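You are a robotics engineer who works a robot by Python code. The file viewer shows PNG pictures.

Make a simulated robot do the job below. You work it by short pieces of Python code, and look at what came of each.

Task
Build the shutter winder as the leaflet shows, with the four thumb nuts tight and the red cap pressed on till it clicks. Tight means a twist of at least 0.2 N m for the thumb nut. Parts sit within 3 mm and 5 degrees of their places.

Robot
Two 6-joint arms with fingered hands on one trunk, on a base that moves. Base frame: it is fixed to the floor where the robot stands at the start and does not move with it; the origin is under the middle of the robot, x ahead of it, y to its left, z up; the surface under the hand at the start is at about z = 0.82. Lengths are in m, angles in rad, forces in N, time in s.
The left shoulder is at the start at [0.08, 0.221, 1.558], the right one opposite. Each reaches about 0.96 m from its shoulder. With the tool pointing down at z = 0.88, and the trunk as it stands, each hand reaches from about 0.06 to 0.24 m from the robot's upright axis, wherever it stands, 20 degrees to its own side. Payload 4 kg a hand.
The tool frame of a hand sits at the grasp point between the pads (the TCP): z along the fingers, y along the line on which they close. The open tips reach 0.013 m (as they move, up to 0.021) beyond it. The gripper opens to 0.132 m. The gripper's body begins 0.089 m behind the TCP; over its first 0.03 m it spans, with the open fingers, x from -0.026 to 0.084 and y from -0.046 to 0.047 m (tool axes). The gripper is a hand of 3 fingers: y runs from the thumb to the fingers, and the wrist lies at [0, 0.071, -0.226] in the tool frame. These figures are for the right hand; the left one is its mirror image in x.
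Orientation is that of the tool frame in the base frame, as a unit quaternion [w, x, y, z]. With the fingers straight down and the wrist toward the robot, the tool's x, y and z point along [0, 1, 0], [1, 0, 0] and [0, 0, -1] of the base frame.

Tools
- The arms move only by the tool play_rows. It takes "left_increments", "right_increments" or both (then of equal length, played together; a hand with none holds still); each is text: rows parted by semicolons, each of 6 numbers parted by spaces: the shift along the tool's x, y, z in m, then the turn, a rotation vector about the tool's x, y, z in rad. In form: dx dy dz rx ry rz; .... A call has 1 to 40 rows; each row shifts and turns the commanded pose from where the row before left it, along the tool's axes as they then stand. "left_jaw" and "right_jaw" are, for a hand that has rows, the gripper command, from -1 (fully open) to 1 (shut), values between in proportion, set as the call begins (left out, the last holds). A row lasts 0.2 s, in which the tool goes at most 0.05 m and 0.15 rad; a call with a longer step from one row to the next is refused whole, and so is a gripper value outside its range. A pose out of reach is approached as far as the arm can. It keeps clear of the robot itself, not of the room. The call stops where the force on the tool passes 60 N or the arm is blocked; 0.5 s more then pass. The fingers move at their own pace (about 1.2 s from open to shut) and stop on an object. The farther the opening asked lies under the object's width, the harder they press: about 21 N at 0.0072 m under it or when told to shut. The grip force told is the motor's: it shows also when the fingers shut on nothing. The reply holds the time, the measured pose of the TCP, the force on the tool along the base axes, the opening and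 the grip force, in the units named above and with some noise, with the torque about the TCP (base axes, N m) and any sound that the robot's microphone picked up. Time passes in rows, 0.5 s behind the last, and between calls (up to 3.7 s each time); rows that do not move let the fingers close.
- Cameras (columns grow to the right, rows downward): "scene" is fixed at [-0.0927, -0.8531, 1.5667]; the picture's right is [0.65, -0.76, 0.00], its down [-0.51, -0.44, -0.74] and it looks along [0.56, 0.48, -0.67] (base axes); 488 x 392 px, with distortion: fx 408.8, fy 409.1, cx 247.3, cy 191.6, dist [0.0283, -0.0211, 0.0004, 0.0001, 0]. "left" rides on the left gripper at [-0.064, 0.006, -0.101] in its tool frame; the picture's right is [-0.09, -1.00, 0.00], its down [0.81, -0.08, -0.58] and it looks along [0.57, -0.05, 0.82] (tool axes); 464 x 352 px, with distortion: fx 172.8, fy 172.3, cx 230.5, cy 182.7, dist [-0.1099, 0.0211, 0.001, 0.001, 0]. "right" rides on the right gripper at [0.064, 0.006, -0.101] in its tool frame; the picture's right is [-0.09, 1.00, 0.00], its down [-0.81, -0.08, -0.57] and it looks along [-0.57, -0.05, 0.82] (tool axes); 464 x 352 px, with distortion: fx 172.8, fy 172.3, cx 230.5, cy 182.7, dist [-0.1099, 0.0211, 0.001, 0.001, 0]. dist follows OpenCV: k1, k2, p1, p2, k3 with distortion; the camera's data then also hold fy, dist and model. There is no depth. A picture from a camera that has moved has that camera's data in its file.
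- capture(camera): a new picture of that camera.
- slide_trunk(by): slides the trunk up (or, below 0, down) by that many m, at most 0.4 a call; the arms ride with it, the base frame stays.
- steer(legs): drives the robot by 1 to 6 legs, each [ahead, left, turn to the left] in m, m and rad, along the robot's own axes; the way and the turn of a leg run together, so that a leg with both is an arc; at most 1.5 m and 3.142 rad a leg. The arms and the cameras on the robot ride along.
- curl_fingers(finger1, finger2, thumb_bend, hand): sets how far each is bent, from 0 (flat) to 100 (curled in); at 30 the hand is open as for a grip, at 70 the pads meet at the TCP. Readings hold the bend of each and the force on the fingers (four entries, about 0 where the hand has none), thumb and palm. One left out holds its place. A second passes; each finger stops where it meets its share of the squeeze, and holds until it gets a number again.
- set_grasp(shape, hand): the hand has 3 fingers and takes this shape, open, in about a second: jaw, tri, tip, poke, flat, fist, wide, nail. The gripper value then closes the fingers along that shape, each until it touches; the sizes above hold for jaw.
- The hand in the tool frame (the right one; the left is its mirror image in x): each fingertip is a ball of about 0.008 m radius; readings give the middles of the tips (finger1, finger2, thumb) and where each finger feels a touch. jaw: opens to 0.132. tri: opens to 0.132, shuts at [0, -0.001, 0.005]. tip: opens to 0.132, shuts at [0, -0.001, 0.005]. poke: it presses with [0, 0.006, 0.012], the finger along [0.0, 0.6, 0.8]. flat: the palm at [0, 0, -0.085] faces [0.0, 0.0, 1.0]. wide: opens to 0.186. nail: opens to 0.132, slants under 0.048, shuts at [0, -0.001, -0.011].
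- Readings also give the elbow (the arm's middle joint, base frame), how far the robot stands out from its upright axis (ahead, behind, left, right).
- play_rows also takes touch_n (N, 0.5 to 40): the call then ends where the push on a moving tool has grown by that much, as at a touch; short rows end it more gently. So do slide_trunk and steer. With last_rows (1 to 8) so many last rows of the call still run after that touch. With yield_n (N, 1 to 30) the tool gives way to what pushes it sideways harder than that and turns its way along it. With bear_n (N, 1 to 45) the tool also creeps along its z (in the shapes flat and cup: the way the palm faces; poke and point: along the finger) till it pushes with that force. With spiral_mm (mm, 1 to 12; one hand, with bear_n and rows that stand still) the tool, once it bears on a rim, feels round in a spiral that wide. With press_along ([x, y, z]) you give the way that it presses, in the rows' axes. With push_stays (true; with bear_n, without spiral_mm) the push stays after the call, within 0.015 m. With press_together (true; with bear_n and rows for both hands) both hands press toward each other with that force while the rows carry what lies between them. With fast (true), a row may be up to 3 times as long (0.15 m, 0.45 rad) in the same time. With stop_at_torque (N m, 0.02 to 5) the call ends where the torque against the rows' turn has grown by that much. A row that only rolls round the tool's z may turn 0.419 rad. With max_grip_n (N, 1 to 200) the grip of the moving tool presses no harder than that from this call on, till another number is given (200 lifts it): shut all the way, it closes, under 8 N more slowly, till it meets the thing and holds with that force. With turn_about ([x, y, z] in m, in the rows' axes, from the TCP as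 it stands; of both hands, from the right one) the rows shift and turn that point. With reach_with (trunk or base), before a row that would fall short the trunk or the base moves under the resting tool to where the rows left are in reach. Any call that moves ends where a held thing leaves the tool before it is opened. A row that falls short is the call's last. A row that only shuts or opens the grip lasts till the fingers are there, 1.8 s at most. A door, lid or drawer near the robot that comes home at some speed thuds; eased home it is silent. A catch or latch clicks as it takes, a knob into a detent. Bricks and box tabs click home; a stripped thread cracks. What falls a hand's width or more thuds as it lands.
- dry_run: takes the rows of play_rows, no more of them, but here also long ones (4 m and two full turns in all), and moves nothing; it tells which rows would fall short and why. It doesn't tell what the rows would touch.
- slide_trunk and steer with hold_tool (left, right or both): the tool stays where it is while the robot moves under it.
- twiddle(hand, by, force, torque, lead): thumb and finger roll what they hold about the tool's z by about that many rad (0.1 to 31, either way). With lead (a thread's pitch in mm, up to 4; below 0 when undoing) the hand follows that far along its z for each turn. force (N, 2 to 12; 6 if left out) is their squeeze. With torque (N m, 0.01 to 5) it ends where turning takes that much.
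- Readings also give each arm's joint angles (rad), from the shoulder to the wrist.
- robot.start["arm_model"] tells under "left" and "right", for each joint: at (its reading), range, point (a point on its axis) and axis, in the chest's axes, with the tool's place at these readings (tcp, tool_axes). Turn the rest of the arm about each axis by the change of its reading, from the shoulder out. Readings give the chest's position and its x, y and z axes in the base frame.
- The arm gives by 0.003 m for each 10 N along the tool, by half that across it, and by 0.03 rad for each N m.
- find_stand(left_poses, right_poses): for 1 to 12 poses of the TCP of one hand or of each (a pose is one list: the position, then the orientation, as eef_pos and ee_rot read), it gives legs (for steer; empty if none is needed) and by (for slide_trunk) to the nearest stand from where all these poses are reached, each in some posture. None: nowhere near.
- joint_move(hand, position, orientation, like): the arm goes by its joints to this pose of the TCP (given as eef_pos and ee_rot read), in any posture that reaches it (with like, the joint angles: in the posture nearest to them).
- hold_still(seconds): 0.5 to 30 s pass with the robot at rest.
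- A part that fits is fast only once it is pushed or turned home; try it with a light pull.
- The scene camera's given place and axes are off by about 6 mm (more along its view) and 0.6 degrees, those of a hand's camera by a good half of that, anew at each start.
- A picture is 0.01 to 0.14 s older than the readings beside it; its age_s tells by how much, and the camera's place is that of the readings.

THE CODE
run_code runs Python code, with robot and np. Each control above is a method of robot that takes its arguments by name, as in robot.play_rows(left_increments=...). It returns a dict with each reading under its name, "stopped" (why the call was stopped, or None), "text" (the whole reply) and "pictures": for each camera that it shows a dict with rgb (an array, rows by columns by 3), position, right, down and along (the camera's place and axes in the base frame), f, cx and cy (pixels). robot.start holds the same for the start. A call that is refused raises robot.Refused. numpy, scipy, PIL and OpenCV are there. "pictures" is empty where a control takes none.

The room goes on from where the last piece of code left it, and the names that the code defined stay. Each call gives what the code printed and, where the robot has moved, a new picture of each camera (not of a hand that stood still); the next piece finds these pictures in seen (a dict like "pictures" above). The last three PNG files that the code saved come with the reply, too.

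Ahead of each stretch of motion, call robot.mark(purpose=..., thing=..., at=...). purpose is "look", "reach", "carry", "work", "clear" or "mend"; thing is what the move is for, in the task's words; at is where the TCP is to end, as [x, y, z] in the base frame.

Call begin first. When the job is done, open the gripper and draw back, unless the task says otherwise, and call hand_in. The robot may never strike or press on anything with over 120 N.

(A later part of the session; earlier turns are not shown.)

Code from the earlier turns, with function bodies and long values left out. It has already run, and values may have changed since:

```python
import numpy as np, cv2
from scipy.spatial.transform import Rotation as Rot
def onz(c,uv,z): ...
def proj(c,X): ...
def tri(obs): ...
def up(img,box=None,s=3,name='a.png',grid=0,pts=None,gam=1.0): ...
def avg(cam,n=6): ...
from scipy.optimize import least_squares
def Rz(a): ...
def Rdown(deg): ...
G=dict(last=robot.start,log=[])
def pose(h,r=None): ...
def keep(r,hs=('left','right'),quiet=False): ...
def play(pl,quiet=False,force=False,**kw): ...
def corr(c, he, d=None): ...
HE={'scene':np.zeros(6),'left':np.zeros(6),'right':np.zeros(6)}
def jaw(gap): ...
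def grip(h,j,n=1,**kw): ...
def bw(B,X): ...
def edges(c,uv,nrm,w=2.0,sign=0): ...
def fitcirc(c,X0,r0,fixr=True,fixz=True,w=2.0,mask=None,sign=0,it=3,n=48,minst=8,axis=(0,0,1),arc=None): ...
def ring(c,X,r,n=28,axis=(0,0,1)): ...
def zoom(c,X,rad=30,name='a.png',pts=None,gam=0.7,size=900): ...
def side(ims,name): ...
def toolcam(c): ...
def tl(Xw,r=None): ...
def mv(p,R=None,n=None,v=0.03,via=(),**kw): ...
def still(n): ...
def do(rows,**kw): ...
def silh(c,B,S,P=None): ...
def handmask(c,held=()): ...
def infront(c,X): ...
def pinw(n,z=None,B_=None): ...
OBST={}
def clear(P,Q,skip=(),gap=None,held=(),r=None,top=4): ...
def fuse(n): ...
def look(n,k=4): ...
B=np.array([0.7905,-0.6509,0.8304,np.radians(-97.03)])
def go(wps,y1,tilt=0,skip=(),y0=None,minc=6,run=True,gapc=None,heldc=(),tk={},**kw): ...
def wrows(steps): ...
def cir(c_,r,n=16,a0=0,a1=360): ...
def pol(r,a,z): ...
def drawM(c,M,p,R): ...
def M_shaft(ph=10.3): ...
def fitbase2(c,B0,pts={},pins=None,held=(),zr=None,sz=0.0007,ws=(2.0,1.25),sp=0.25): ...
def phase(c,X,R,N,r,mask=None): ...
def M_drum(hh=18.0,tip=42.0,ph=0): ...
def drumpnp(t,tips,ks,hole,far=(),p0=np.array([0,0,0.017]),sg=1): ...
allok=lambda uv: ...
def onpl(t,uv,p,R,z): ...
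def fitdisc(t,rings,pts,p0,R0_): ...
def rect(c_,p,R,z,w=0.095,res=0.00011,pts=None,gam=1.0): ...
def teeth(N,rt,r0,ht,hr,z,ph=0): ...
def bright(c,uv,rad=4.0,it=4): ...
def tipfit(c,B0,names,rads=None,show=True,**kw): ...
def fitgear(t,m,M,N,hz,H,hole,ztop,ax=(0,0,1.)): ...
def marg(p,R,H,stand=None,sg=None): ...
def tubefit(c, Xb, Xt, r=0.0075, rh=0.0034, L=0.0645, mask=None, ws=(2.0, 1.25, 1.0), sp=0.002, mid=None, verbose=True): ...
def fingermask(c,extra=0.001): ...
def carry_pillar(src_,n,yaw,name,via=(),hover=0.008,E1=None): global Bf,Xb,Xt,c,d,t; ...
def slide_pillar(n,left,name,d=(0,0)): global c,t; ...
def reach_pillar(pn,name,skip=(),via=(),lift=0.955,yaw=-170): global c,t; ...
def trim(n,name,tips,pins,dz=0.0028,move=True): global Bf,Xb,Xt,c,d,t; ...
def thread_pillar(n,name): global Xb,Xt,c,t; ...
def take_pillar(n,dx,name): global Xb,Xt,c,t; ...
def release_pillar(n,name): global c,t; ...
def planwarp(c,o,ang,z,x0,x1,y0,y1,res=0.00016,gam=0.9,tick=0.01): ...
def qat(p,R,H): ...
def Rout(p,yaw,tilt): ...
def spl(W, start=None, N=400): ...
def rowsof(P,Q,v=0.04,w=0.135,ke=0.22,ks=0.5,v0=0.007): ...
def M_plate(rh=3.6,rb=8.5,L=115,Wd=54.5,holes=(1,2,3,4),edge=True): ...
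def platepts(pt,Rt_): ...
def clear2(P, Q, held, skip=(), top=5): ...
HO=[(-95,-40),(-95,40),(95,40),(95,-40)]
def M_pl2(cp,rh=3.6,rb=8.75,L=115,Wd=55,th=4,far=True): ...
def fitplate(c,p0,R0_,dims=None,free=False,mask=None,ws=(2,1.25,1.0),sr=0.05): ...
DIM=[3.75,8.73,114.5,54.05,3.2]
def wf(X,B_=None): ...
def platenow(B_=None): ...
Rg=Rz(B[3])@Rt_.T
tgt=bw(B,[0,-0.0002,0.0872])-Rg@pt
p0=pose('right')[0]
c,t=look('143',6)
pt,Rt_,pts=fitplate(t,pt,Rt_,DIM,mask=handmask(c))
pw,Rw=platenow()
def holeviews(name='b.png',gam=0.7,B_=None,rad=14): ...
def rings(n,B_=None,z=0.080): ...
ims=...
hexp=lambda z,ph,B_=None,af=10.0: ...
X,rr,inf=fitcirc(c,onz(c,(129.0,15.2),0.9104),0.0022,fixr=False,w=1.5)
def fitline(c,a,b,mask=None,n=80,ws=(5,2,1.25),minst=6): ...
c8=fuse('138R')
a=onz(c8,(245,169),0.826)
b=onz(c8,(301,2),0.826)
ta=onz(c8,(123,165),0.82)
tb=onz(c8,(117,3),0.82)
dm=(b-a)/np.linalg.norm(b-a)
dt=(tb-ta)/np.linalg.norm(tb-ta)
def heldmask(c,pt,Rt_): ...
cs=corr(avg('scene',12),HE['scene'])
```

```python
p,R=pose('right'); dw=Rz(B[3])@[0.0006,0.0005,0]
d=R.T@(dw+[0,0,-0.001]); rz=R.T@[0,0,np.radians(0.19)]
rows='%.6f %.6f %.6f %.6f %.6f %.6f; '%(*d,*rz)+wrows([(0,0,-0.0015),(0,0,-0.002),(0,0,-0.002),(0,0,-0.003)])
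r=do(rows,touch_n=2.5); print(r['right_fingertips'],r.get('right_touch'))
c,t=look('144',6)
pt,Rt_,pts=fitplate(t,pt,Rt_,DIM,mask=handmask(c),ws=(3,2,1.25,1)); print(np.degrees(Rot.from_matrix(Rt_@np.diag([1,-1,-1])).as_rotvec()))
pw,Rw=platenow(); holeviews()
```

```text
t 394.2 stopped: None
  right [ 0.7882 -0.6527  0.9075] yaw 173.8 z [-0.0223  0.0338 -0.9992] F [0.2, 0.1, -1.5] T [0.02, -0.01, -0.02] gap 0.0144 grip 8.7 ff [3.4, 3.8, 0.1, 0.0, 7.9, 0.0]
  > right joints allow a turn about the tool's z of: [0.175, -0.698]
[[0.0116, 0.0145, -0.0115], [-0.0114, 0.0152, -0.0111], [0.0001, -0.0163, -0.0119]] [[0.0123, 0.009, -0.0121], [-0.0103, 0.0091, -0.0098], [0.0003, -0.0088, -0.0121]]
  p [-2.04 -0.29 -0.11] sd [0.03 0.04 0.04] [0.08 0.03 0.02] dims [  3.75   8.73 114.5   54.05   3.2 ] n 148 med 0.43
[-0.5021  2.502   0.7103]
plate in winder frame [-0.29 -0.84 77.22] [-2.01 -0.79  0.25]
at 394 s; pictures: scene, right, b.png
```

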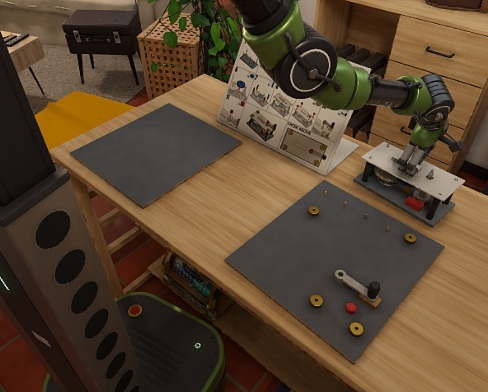

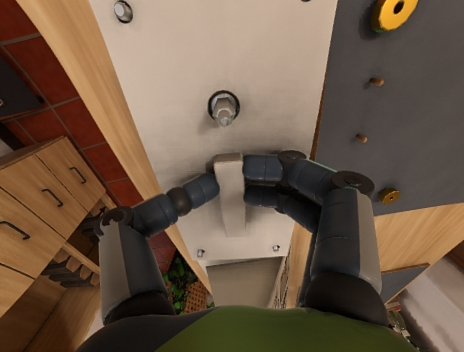

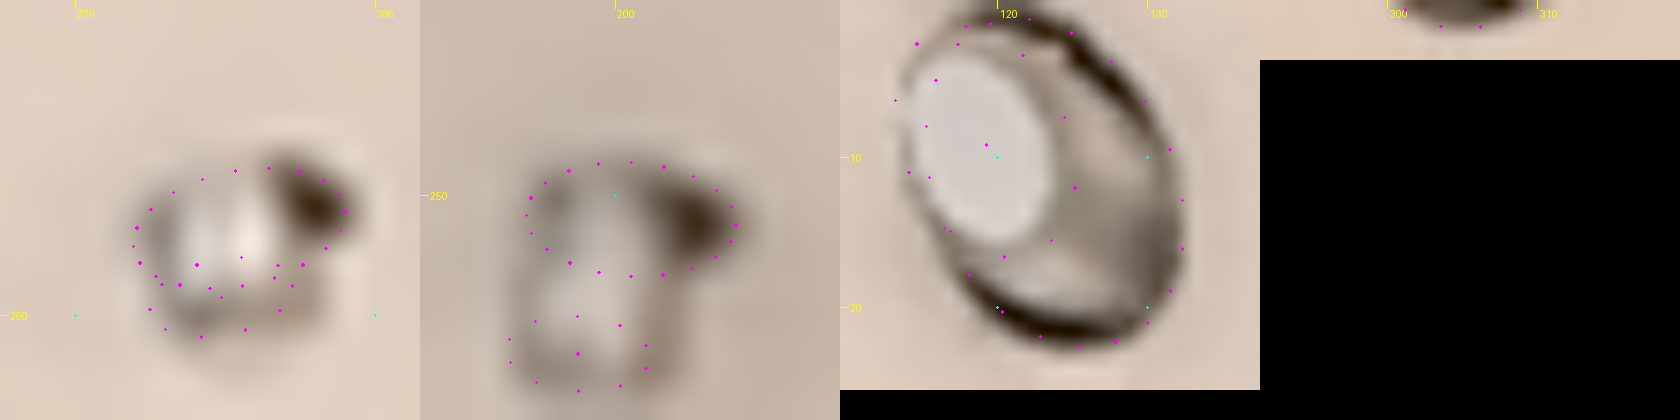

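```python
dw=Rz(B[3])@[0.0003,0.0008,0]
r=do(wrows([dw+[0,0,-0.0015],(0,0,-0.002),(0,0,-0.002),(0,0,-0.002),(0,0,-0.0015),(0,0,-0.001)]),touch_n=3); print(r['right_fingertips'],r.get('right_touch'))
c,t=look('145',6)
pt,Rt_,pts=fitplate(t,pt,Rt_,DIM,mask=handmask(c),ws=(4,3,2,1.25,1)); print(np.degrees(Rot.from_matrix(Rt_@np.diag([1,-1,-1])).as_rotvec()))
pw,Rw=platenow(); up(c,None,2,'a.png',gam=0.9,pts=pts)
```

```text
t 396.1 stopped: stopped in row 6 (right hand): the force on the tool changed by as much as was asked; the commanded pose now lies on the row's line, as far along as the tool got
  right [ 0.7915 -0.6548  0.9002] yaw 174.0 z [-0.021   0.0322 -0.9993] F [-1.4, 1.0, -1.1] T [-0.03, -0.02, 0.02] gap 0.014 grip 9.2 ff [3.8, 4.4, 0.0, 0.1, 7.8, 0.1]
  > right joints allow a turn about the tool's z of: [0.175, -0.524]
  > stopped in row 6 (right hand): the force on the tool changed by as much as was asked; the commanded pose now lies on the row's line, as far along as the tool got
[[0.012, 0.015, -0.0114], [-0.012, 0.0149, -0.0103], [0.0001, -0.0163, -0.0119]] [[0.0122, 0.0087, -0.0109], [-0.0106, 0.0089, -0.0112], [0.0005, -0.0089, -0.0112]]
  p [-2.17 -0.25  0.27] sd [0.04 0.05 0.04] [0.1  0.03 0.02] dims [  3.75   8.73 114.5   54.05   3.2 ] n 154 med 0.49
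[1.6325 1.551  0.9757]
plate in winder frame [ 0.6   0.57 69.04] [0.18 0.14 0.02]
at 396 s; pictures: scene, right, a.png
```

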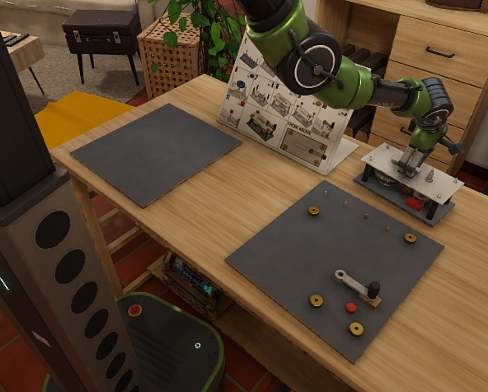

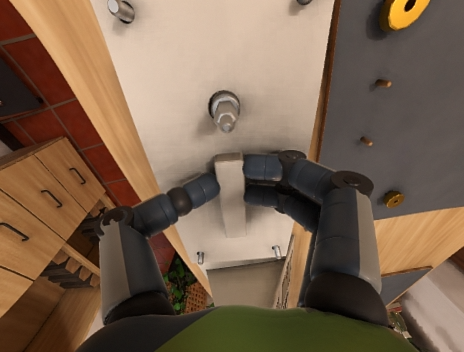

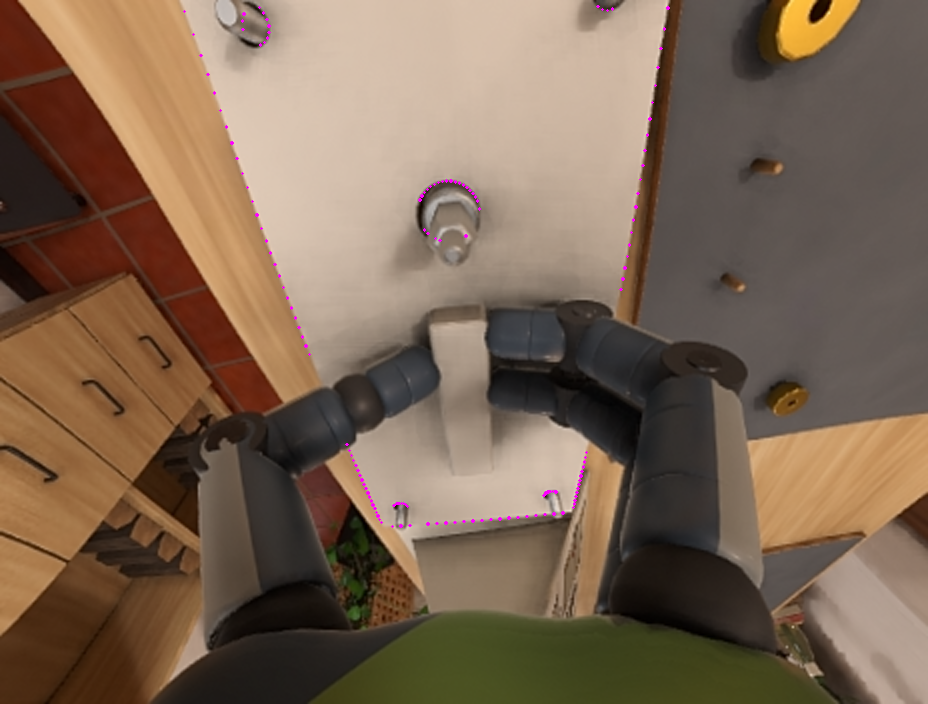

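```python
p,R=pose('right')
robot.mark(purpose='clear',thing='top plate',at=[float(x) for x in p+[0,0,0.05]])
r=grip('right',jaw(0.038),2); print(r['right_fingertips'],r.get('right_touch'))
c,t=look('146',6)
pt,Rt_,pts=fitplate(t,pt,Rt_,DIM,mask=handmask(c),ws=(2,1.25,1)); pw,Rw=platenow()
c2=fuse('142R'); c9=fuse('139R'); c0=fuse('140R')
ims=[zoom(c2,[0.640,-0.7335,0.835],25,None,size=500),zoom(c9,[0.357,-0.661,0.835],22,None,size=500),zoom(c0,[0.357,-0.661,0.835],22,None,size=500)]; side(ims,'a.png')
zoom(c,pinw('a3',0.085),30,'b.png',gam=0.8)
```

```text
t 398.0 stopped: None
  right [ 0.7933 -0.6529  0.9008] yaw 173.8 z [-0.0196  0.0308 -0.9993] F [1.1, -0.6, 3.8] T [0.0, -0.1, 0.01] gap 0.0407 grip 0.1 ff [0.1, 0.1, 0.1, 0.1, 3.4, 0.0]
  > right joints allow a turn about the tool's z of: [0.175, -0.524]
[[0.012, 0.0272, -0.0113], [-0.0121, 0.0275, -0.0108], [-0.0001, -0.0306, -0.0113]] [None, None, [0.005, -0.0311, -0.0007]]
  p [-2.7   1.06 -0.92] sd [0.04 0.07 0.08] [0.13 0.05 0.05] dims [  3.75   8.73 114.5   54.05   3.2 ] n 71 med 0.9
plate in winder frame [-0.33  1.56 71.86] [-0.13 -1.3   0.02]
at 398 s; pictures: scene, right, a.png, b.png
```

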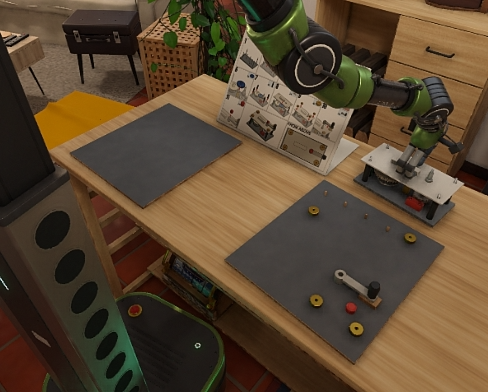

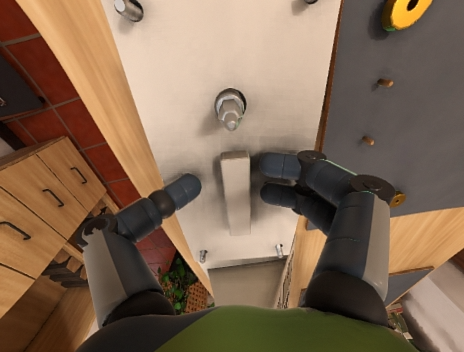

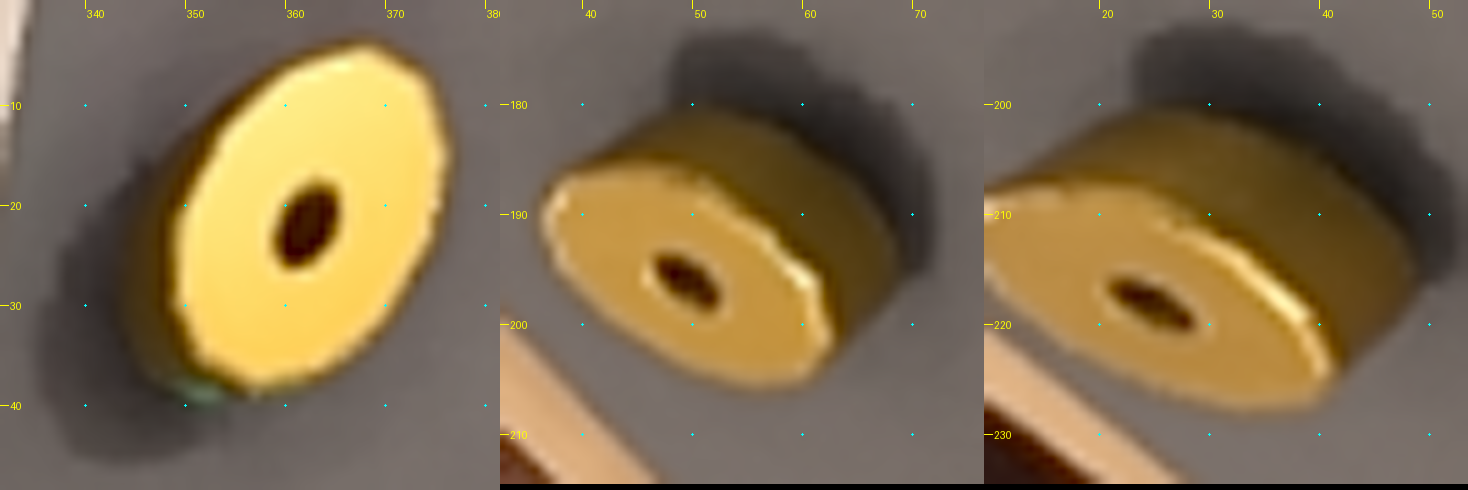

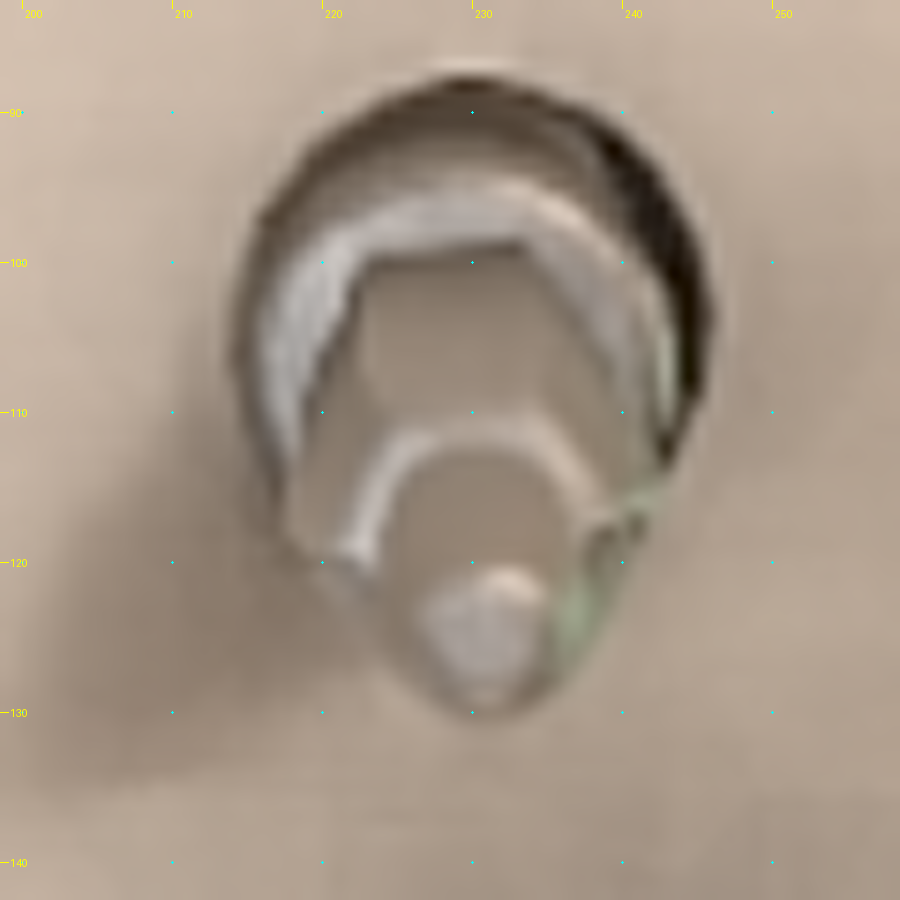

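```python
p,R=pose('right')
pt,Rt_,pts=fitplate(t,tl(bw(B,[0.0005,0.0,0.069])),R.T@Rz(B[3]),DIM,mask=handmask(c),ws=(5,3,2,1.25,1)); pw,Rw=platenow()
a=wf(onz(c,(222.6,99.9),B[2]+0.072)); b=wf(onz(c,(233.4,98.6),B[2]+0.072)); print(a,b,'flat normal at',np.degrees(np.arctan2(-(a-b)[0],(a-b)[1])),'len',np.linalg.norm(a-b))
def nutfit(c,X0,r0=0.0135,h=0.012,mask=None,free=False,ws=(3,2,1.25,1),R0_=np.eye(3),sr=1e-3,rh=0.0033,sz=0.003,verbose=True,foot=True):
    # X0: middle of the top face; axis R0_[:,2] points up
    x=np.zeros(8); v=R0_.T@(c['position']-X0); a=np.degrees(np.arctan2(v[1],v[0])); far=np.hypot(v[0],v[1])>r0*1.5
    def geo(x):
        M=cir((0,0,0),(r0+x[6])*1000,40,a+75,a+285) + cir((0,0,0),rh*1000,16)
        M+=cir((0,0,-(h+x[7])*1000),(r0+x[6])*1000,14,a-55,a+63) if (far and foot) else []
        M+=cir((0,0,0),(r0+x[6])*1000,20,a-70,a+75)
        R=Rot.from_rotvec(x[3:6]).as_matrix()@R0_; return np.array([m[0] for m in M])@R.T+X0+x[:3],np.array([m[1] for m in M])@R.T,R
    for w in ws:
        W,D,R=geo(x); uv=proj(c,W); tg=proj(c,W+0.0005*D)-uv; nr=np.c_[tg[:,1],-tg[:,0]]; nr/=np.linalg.norm(nr,axis=1,keepdims=True)
        e,st=edges(c,uv,nr,w); ok=(st>4)&(mask(uv) if mask else True)
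        def f(x):
            d=((proj(c,geo(x)[0][ok])-e[ok])*nr[ok]).sum(1)/0.3
            return np.r_[np.sign(d)*np.sqrt(np.log1p(d*d)),x[:3]/[0.004,0.004,sz],x[3:6]/sr,x[6:]/(0.002 if free else 1e-6)]
        s=least_squares(f,x,x_scale=0.001); x=s.x
    W,D,R=geo(x)
    if verbose: print('  nut top',np.round((X0+x[:3])*1000,1),'r,h',np.round((np.array([r0,h])+x[6:])*1000,2),'axis',np.round(np.degrees(R[:2,2]),1),'n',ok.sum(),'med',np.median(np.abs(s.fun[:ok.sum()])).round(2))
    return X0+x[:3],R,proj(c,W[ok])
X,e=tri([(c9,(49.5,196.2)),(c0,(24.6,218.3)),(fuse('138R'),(426.8,113.6)),(cs,(316.3,300.2))]); print('n3',X,e)
X2,e=tri([(c2,(362.2,22)),(fuse('138R'),(330.2,15.3)),(cs,(410.2,237.8))]); print('n2',X2,e)
ims=[]
for c_,X_ in [(c9,X),(c0,X),(c2,X2)]:
    X_=onz(c_,proj(c_,X_),0.8396); a_,_,pts=nutfit(c_,X_,free=True,sz=1e-4); ims.append(zoom(c_,X_,22,None,pts=pts,size=500))
side(ims,'a.png')
```

```text
p [-1.74  3.39  1.67] sd [0.04 0.04 0.04] [0.09 0.03 0.02] dims [  3.75   8.73 114.5   54.05   3.2 ] n 153 med 0.45
plate in winder frame [ 0.6  -0.81 69.3 ] [-0.17  0.1  -0.04]
[52.06  3.04 72.  ] [52.23 -2.85 72.  ] flat normal at 1.6532392492255938 len 5.892452799980667
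n3 [ 0.3567 -0.661   0.84  ] [array([ 1.34, -0.53]), array([ 2.18, -1.11]), array([1.75, 0.1 ]), array([-0.3, -0.3])]
n2 [ 0.6381 -0.7345  0.8389] [array([-0.71, -0.14]), array([ 0.49, -0.28]), array([-0.28, -0.09])]
  nut top [ 354.3 -661.5  839.6] r,h [13.06 14.81] axis [ 0. -0.] n 80 med 0.5
  nut top [ 352.8 -662.3  839.6] r,h [13.25 15.78] axis [ 0. -0.] n 81 med 0.6
  nut top [ 637.8 -734.1  839.6] r,h [12.84  9.87] axis [ 0. -0.] n 89 med 0.43
at 398 s; pictures: a.png
```

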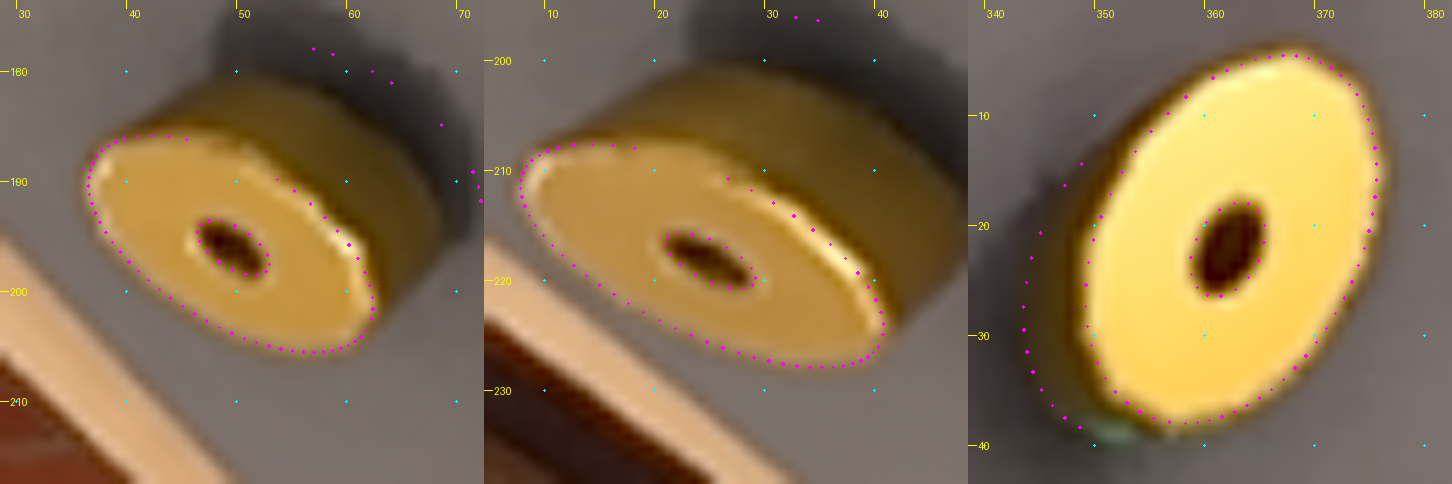

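```python
NUT=dict(n1=np.array([0.5685,-0.5148]),n2=np.array([0.6383,-0.7342]),n3=np.array([0.3567,-0.661]),n4=np.array([0.355,-0.7525]))
ys=(-100,-115,-130,-145,-160,-175,-190)
for H in (1.45,1.48,1.51):
    print('H',H,ys)
    for n in ['s1','s2','s3','s4']: print('  ',n,[float(marg(pinw(n,0.07),Rdown(y),H)) for y in ys],[float(marg(pinw(n,0.12),Rdown(y),H)) for y in ys])
    for n in NUT: print('  ',n,[float(marg(np.r_[NUT[n],0.828],Rdown(y),H)) for y in ys],[float(marg(np.r_[NUT[n],0.9],Rdown(y),H)) for y in ys])
```

```text
H 1.45 (-100, -115, -130, -145, -160, -175, -190)
   s1 [0.2, 0.34, 0.49, 0.63, 0.62, 0.33, 0.01] [0.09, 0.23, 0.38, 0.51, 0.56, 0.29, -0.01]
   s2 [0.38, 0.49, 0.62, 0.75, 0.64, 0.33, -0.03] [0.25, 0.37, 0.51, 0.63, 0.57, 0.29, -0.07]
   s3 [-0.45, -0.29, -0.41, 0.46, 0.67, 0.74, 0.41] [-0.22, -0.06, 0.53, 0.63, 0.74, 0.66, 0.35]
   s4 [0.2, 0.29, 0.41, 0.54, 0.68, 0.72, 0.43] [0.06, 0.17, 0.3, 0.43, 0.57, 0.65, 0.38]
   n1 [0.15, 0.31, 0.48, 0.66, 0.69, 0.53, 0.15] [-0.03, 0.15, 0.32, 0.49, 0.48, 0.44, 0.11]
   n2 [0.15, 0.26, 0.39, 0.53, 0.68, 0.83, 0.62] [-0.17, 0.08, 0.22, 0.37, 0.52, 0.66, 0.52]
   n3 [-0.99, -0.61, -0.15, 0.1, 0.2, 0.19, 0.2] [-1.99, -1.44, -0.85, -0.26, 0.09, 0.19, 0.2]
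   n4 [-0.94, -0.61, -0.18, 0.08, 0.17, 0.16, 0.17] [-1.93, -1.43, -0.89, -0.33, 0.06, 0.16, 0.17]
H 1.48 (-100, -115, -130, -145, -160, -175, -190)
   s1 [0.26, 0.41, 0.55, 0.7, 0.67, 0.36, 0.02] [0.15, 0.29, 0.44, 0.58, 0.6, 0.31, 0.01]
   s2 [0.48, 0.57, 0.7, 0.83, 0.69, 0.36, 0.0] [0.32, 0.44, 0.57, 0.71, 0.61, 0.31, -0.05]
   s3 [-0.58, -0.43, -0.27, -0.09, 0.47, 0.65, 0.46] [-0.36, -0.2, 0.16, 0.6, 0.77, 0.7, 0.38]
   s4 [0.33, 0.38, 0.49, 0.62, 0.76, 0.77, 0.46] [0.14, 0.24, 0.36, 0.5, 0.63, 0.69, 0.41]
   n1 [0.22, 0.38, 0.55, 0.73, 0.78, 0.57, 0.17] [0.06, 0.22, 0.39, 0.56, 0.57, 0.48, 0.13]
   n2 [0.25, 0.35, 0.47, 0.61, 0.76, 0.83, 0.67] [0.03, 0.15, 0.29, 0.43, 0.59, 0.73, 0.56]
   n3 [-0.63, -0.29, 0.03, 0.16, 0.2, 0.19, 0.2] [-1.55, -1.08, -0.55, 0.0, 0.16, 0.19, 0.2]
   n4 [-0.56, -0.27, 0.03, 0.15, 0.17, 0.16, 0.17] [-1.5, -1.08, -0.59, -0.07, 0.13, 0.16, 0.17]
H 1.51 (-100, -115, -130, -145, -160, -175, -190)
   s1 [0.34, 0.48, 0.62, 0.77, 0.71, 0.39, 0.03] [0.22, 0.36, 0.51, 0.65, 0.64, 0.34, 0.01]
   s2 [-0.21, 0.52, 0.72, 0.84, 0.75, 0.4, 0.01] [0.41, 0.52, 0.65, 0.78, 0.66, 0.34, -0.02]
   s3 [-0.73, -0.58, -0.42, -0.27, -0.07, 0.39, 0.54] [-0.49, -0.34, -0.17, 0.35, 0.62, 0.75, 0.42]
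   s4 [-0.1, 0.39, 0.58, 0.7, 0.84, 0.83, 0.51] [0.24, 0.32, 0.44, 0.57, 0.71, 0.74, 0.44]
   n1 [0.29, 0.45, 0.61, 0.79, 0.89, 0.62, 0.2] [0.13, 0.28, 0.45, 0.63, 0.65, 0.51, 0.14]
   n2 [0.39, 0.45, 0.56, 0.69, 0.81, 0.83, 0.73] [0.11, 0.23, 0.36, 0.5, 0.66, 0.81, 0.6]
   n3 [-0.28, 0.01, 0.11, 0.22, 0.2, 0.19, 0.2] [-1.15, -0.74, -0.26, 0.07, 0.2, 0.19, 0.2]
   n4 [-0.19, 0.02, 0.11, 0.19, 0.17, 0.16, 0.17] [-1.1, -0.74, -0.3, 0.05, 0.17, 0.16, 0.17]
at 398 s; pictures: none, as the robot has not moved
```

```python
def winderobst():
    for i,X in enumerate(np.linspace(-0.06,0.06,7)):
        q=bw(B,[X,0,0]); OBST['tp%d'%i]=(q[0],q[1],0.055,0.83,0.8995)
    for i,X in enumerate(np.linspace(-0.046,0.011,7)):
        q=bw(B,[X,0,0]); OBST['th%d'%i]=(q[0],q[1],0.0095,0.83,0.9117)
winderobst(); TP=tuple('tp%d'%i for i in range(7)); TH=tuple('th%d'%i for i in range(7))
for n in NUT: OBST[n]=(NUT[n][0],NUT[n][1],0.0135,0.826,0.840)
def nutpose(xy,z,yaw): R=Rdown(yaw); return np.r_[xy,z]-R@[0,0.0015,0],R
p0=pose('right')[0]; pg,Rg=nutpose(NUT['n2'],0.99,-155)
robot.mark(purpose='reach',thing='thumb nut',at=[float(x) for x in np.r_[pg[:2],0.828]])
pl=go([(p0+[0,0,0.055],0.025),pg],-155,run=False,skip=TP+TH,tk=dict(span=(0.25,0.95)))
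print(clear(pl['right'][0][1:],pl['right'][1][1:],top=6))
r=play(pl); G['yaw']=-155
r=keep(robot.slide_trunk(by=-0.136),('right',)); print(r['chest position'])
c,t=look('147'); X=np.r_[NUT['n2'],0.8396]
Xn,_,pts=nutfit(c,X,r0=0.013,h=0.010,free=True,sz=1e-4,mask=fingermask(c),ws=(5,3,2,1.25,1)); print(tl(Xn)*1000)
zoom(c,X,45,'a.png',pts=pts)
```

```text
clear [('bh', 16.7), ('bg', 20.6), ('a2', 21.4), ('sh1', 26.6), ('sh2', 26.7)]
  check right rows 13 minmargin 0.41 endmargin 0.58 maxerr 0.0000 maxdq 0.17 q [ 1.05  0.27  0.    1.35  0.67 -1.43  1.82]
[('th6', 7.7), ('th4', 8.1), ('tp1', 8.7), ('tp2', 8.7), ('tp3', 8.7), ('tp4', 8.7)]
  check right rows 13 minmargin 0.41 endmargin 0.58 maxerr 0.0000 maxdq 0.17 q [ 1.05  0.27  0.    1.35  0.67 -1.43  1.82]
t 401.7 stopped: None
  right [ 0.6374 -0.7344  0.9878] yaw -155.1 z [-0.004   0.0049 -1.    ] F [0.5, -0.5, 0.2] T [0.01, -0.01, -0.02] gap 0.0381 grip 0.1 ff [0.1, 0.1, 0.0, 0.0, 0.1, 0.0]
  > right joints allow a turn about the tool's z of: [1.047, -1.047]
  err right [-2.2595 -0.8339 -2.2   ] mm [ 0.2813  0.2284 -0.0918] deg
t 403.9 stopped: None
  right [ 0.6385 -0.7332  0.8527] yaw -155.3 z [-0.0057  0.006  -1.    ] F [-0.2, -1.4, 0.2] T [0.0, 0.01, 0.0] gap 0.0381 grip 0.0 ff [0.1, 0.0, 0.1, 0.1, 0.0, 0.0]
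[0.1402, -0.2009, 1.45]
  nut top [ 639.4 -732.4  839.6] r,h [13.25  0.49] axis [-0. -0.] n 90 med 0.63
[-0.5282 -0.6348 13.5474]
at 404 s; pictures: scene, right, left, a.png
```

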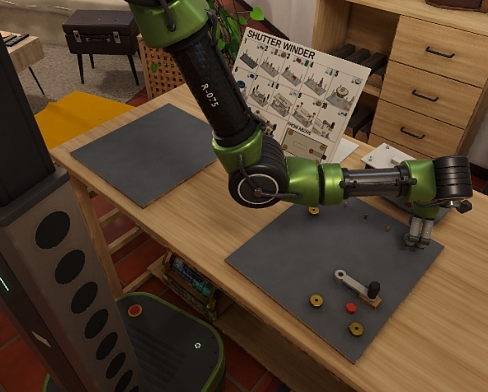

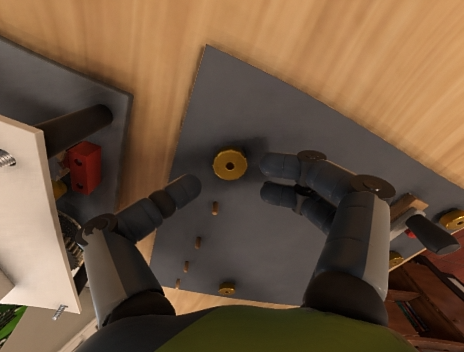

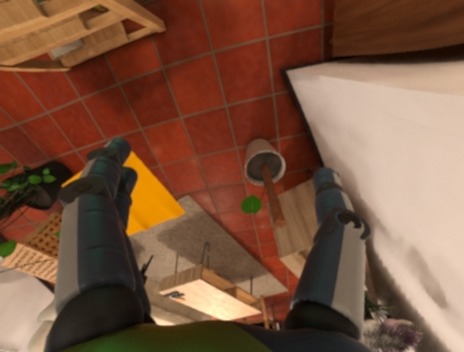

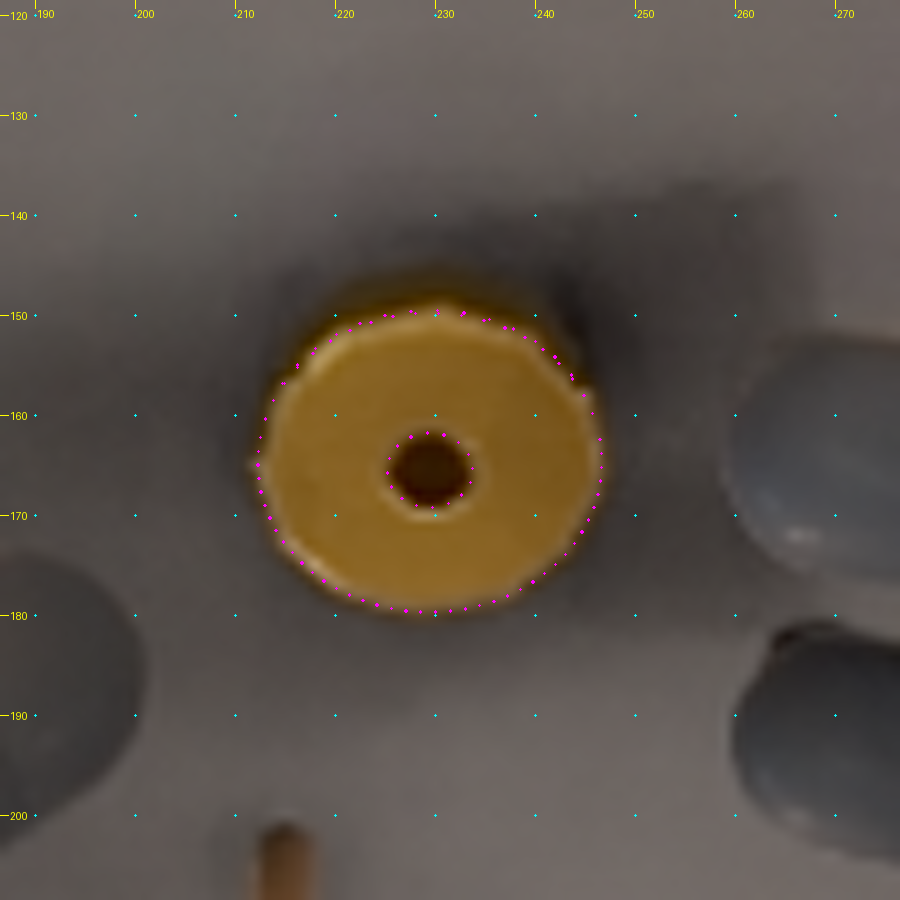

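```python
X2,e=tri([(c2,(362.2,22)),(fuse('138R'),(330.2,15.3)),(cs,(410.2,237.8)),(c,(229.5,165.4))]); print('n2',X2,e)
Xn=onz(c,(229.5,165.4),X2[2]); print(Xn)
pg,Rg=nutpose(Xn[:2],0.831,-155)
r=mv(pg,Rg,n=4)
r=do('0 0 0.002 0 0 0; '+still(3),bear_n=2.5); print(r['right_fingertips'],r.get('right_touch'))
r=do(still(2),right_jaw=1,max_grip_n=7,bear_n=2.5); print(r['right_fingertips'],r.get('right_touch'),r['right_bend'])
c,t=look('148')
Xt,Rn,pts=nutfit(t,np.array([0,0.0015,-0.0115]),r0=0.01325,h=0.010,R0_=np.diag([1,-1,-1.]),sr=0.02,mask=fingermask(c),foot=False,ws=(4,2,1.25,1))
zoom(t,Xt,45,'a.png',pts=pts)
```

```text
n2 [ 0.6387 -0.734   0.8396] [array([-0.92,  0.49]), array([ 0.29, -0.16]), array([-0.31, -0.55]), array([ 1.51, -1.22])]
[ 0.6394 -0.7326  0.8396]
  check right rows 4 minmargin 0.59 endmargin 0.63 maxerr 0.0000 maxdq 0.03 q [ 1.04  0.28  0.    1.27  0.68 -1.37  1.78]
t 405.2 stopped: None
  right [ 0.64   -0.7329  0.83  ] yaw -154.8 z [ 0. -0. -1.] F [-0.4, -0.3, -1.1] T [0.01, -0.01, -0.01] gap 0.0381 grip 0.0 ff [0.0, 0.0, 0.0, 0.0, 0.0, 0.0]
  > right joints allow a turn about the tool's z of: [1.047, -1.396]
  err right [-0.7719 -0.9209 -1.    ] mm [0.     0.     0.1631] deg
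t 406.2 stopped: None
  right [ 0.6401 -0.7324  0.8262] yaw -154.8 z [ 0.0028  0.0006 -1.    ] F [-1.0, 1.1, 3.5] T [0.08, -0.07, 0.08] gap 0.0382 grip 0.0 ff [0.0, 0.0, 0.0, 0.0, 3.2, 0.0]
  > right joints allow a turn about the tool's z of: [1.047, -1.571]
[[0.012, 0.0272, -0.0113], [-0.0121, 0.0275, -0.0108], [0.0, -0.0274, -0.0118]] [None, None, [-0.0008, -0.0278, -0.0013]]
t 407.8 stopped: None
  right [ 0.6396 -0.7327  0.8263] yaw -154.8 z [-0.0006  0.0028 -1.    ] F [-0.4, 0.4, 0.9] T [-0.06, -0.02, 0.01] gap 0.0189 grip 7.1 ff [2.9, 2.5, 0.0, 0.1, 6.1, 0.0]
  > right joints allow a turn about the tool's z of: [1.047, -1.571]
[[0.0118, 0.0159, -0.0108], [-0.0119, 0.0155, -0.0111], [-0.0004, -0.0176, -0.0128]] [[0.0062, 0.0112, -0.0104], [-0.0079, 0.0118, -0.0111], [-0.0006, -0.0118, -0.0117]] [71.0, 71.0, 48.0]
  nut top [ -1.1   1.  -13.8] r,h [13.25 10.  ] axis [-0.1  1.1] n 44 med 0.69
at 408 s; pictures: scene, right, a.png
```

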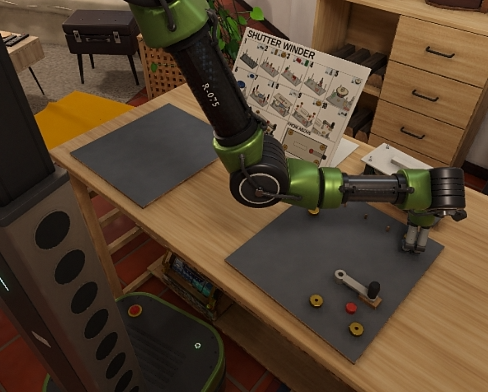

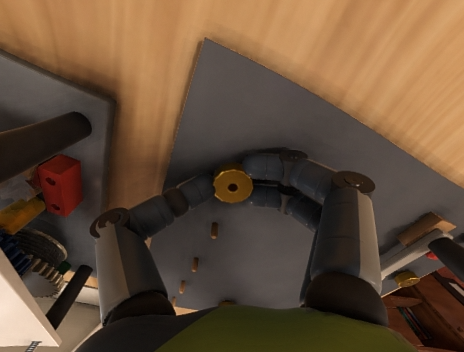

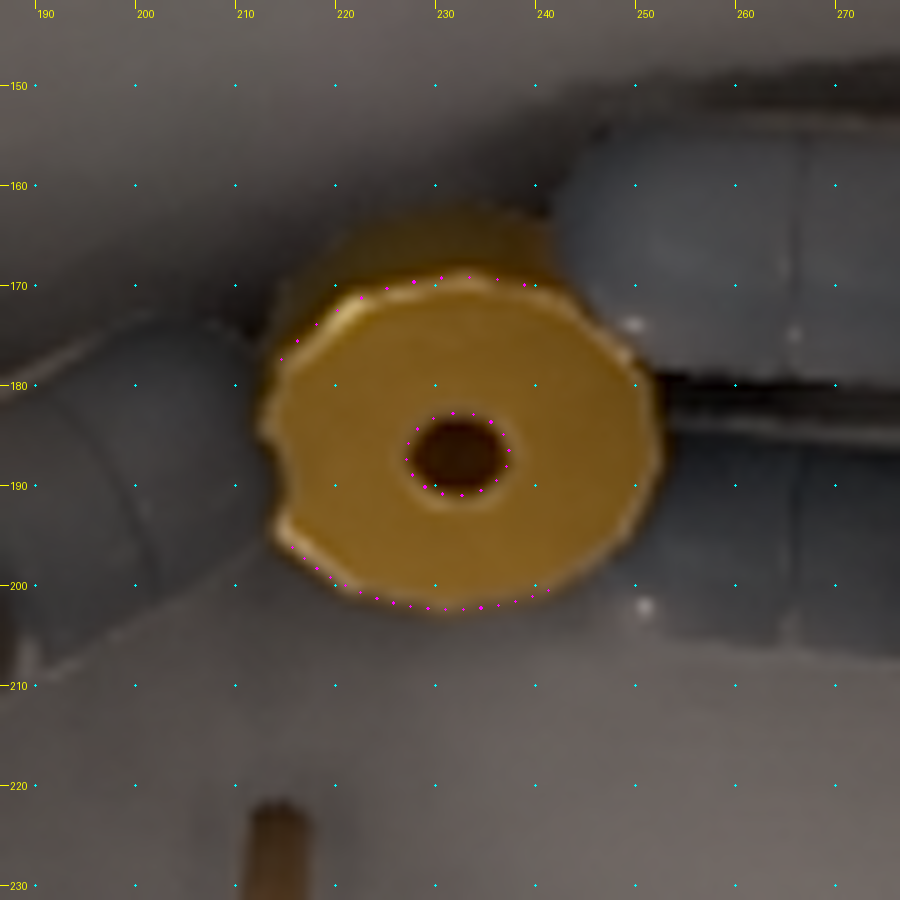

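```python
for i,(X,Y) in enumerate([(-95,-34),(-95,34),(95,34),(95,-34),(-95,0),(95,0),(-75,-34),(-75,34),(75,34),(75,-34)]):
    q=bw(B,[X/1000,Y/1000,0]); OBST['tc%d'%i]=(q[0],q[1],0.023,0.83,0.8995)
TC=tuple('tc%d'%i for i in range(10))
NH=0.0133
def carry_nut(src_,n,yaw,name,via=(),hover=0.006,lift=0.93,span=(0.2,0.85)):
    global c,t,Xt,Rn
    R=Rdown(yaw); p0=pose('right')[0]; Xb=Xt+[0,0,NH]; p=pinw(n)+[0,0,hover]-R@Xb; OBST.pop(src_,None)
    u=(p-p0)[:2]; u/=np.linalg.norm(u)
    robot.mark(purpose='carry',thing='thumb nut',at=[float(x) for x in p-[0,0,hover+0.004]])
    wps=[(np.r_[p0[:2]+0.004*u,lift],0.035)]+list(via)+[(np.r_[p[:2]-0.003*u,p[2]+0.016],0.012),p]
    r=go(wps,yaw,skip=(n,),heldc=[(Xb-[0,0,0.008],0.011)],tk=dict(span=span,v=0.035,v0=0.006),minc=4)
    print(r['right_fingertips'],r.get('right_touch'))
    c,t=look(name,6)
    Xt,Rn,pts=nutfit(t,Xt,r0=0.01325,h=0.010,R0_=np.diag([1,-1,-1.]),sr=0.02,mask=fingermask(c,0),foot=False,ws=(3,2,1.25,1),sz=0.001)
    S=[(n,sd,z) for z in np.arange(0.069,0.081,0.002) for sd in (-1,1)]
    zoom(t,Xt+[0,0,0.012],45,'a.png',pts=np.vstack([pts,proj(c,silh(c,B,S)),ring(c,pinw(n,0.069),0.00375,12)]),gam=0.8)
carry_nut('n2','s4',-145,'149')
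```

```text
clear [('table', -3.0), ('sh3', 6.7), ('sh2', 9.4), ('tp6', 13.9), ('tc3', 13.9)]
  check right rows 13 minmargin 0.39 endmargin 0.52 maxerr 0.0000 maxdq 0.09 q [ 0.93  0.54  0.    1.12  0.68 -1.49  1.81]
t 411.0 stopped: None
  right [ 0.741  -0.74    0.9145] yaw -144.9 z [ 0. -0. -1.] F [-0.7, 0.8, 0.1] T [-0.03, 0.01, 0.0] gap 0.0184 grip 7.0 ff [2.7, 2.5, 0.1, 0.0, 5.3, 0.0]
  > right joints allow a turn about the tool's z of: [1.047, -1.571]
  err right [ 0.3916  0.6002 -1.3863] mm [0.     0.     0.0755] deg
[[0.0118, 0.0159, -0.0108], [-0.0119, 0.0155, -0.0111], [-0.0002, -0.0183, -0.012]] [[0.0066, 0.0113, -0.0113], [-0.0074, 0.0127, -0.0115], [0.0002, -0.0123, -0.012]]
  nut top [ -3.    0.8 -11.2] r,h [13.25 10.  ] axis [-2.2 -0.4] n 47 med 0.54
at 411 s; pictures: scene, right, a.png
```

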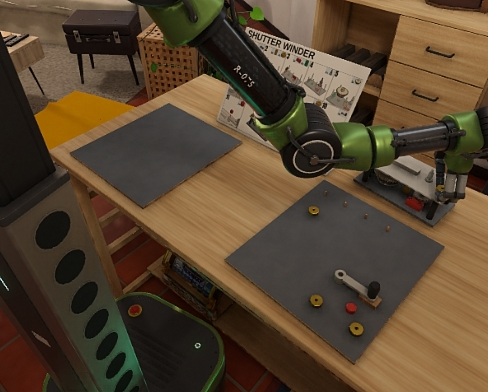

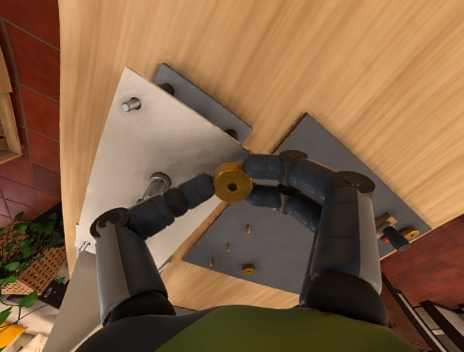

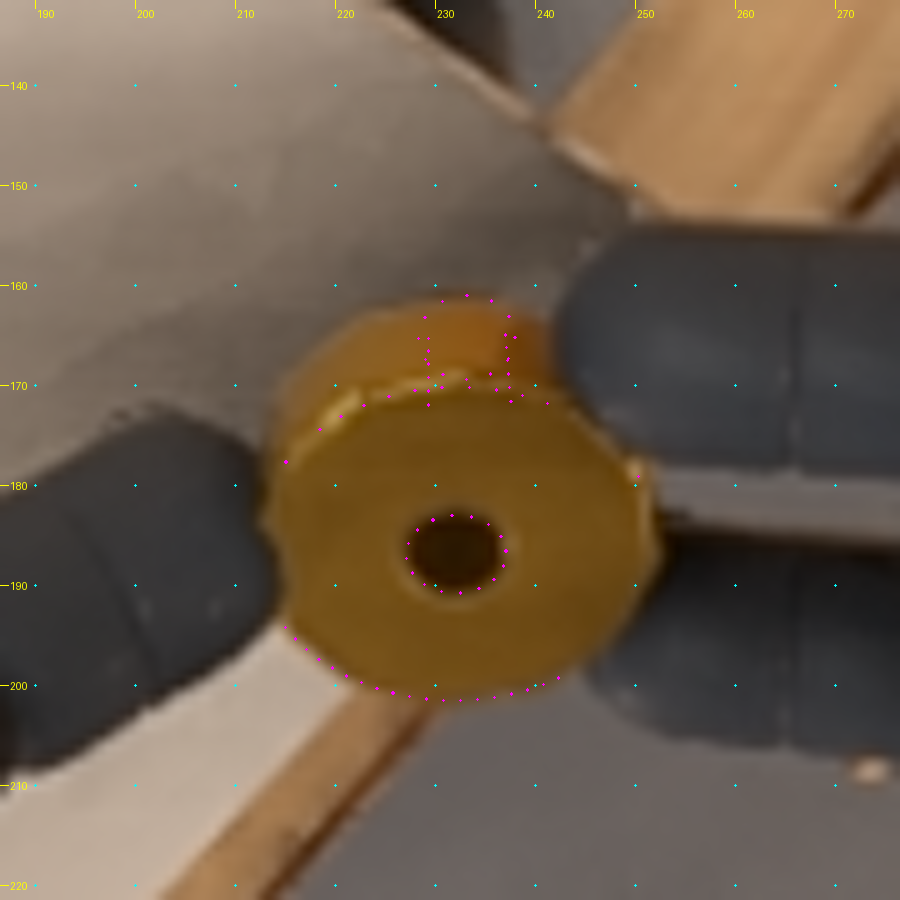

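```python
ims=[]
for k,n in [('147R','n1'),('147R','n3'),('148R','n3'),('149R','n1'),('137R','n1'),('145R','n1')]:
    c_=fuse(k); X=np.r_[NUT[n],0.8396]; print(k,n,np.round((c_['position']-X)*1000))
    ims.append(zoom(c_,X-[0,0,0.006],16,None,pts=np.vstack([ring(c_,X,0.013,24),ring(c_,np.r_[NUT[n],0.8263],0.013,24)]),size=480,gam=0.6))
side(ims[:3],'a.png'); side(ims[3:],'b.png')
up(c,(60,50,270,270),4,'c.png',pts=np.vstack([ring(c,pinw('s3'),0.0023,12),ring(c,pinw('s3',0.069),0.00375,12),ring(c,pinw('a3',0.072),0.0075,20),ring(c,pinw('s2'),0.0023,8)]))
```

```text
147R n1 [  93. -280.  116.]
147R n3 [ 305. -134.  116.]
148R n3 [ 306. -133.   90.]
149R n1 [ 206. -281.  177.]
137R n1 [217. -91. 158.]
145R n1 [ 212. -206.  161.]
at 411 s; pictures: a.png, b.png, c.png
```

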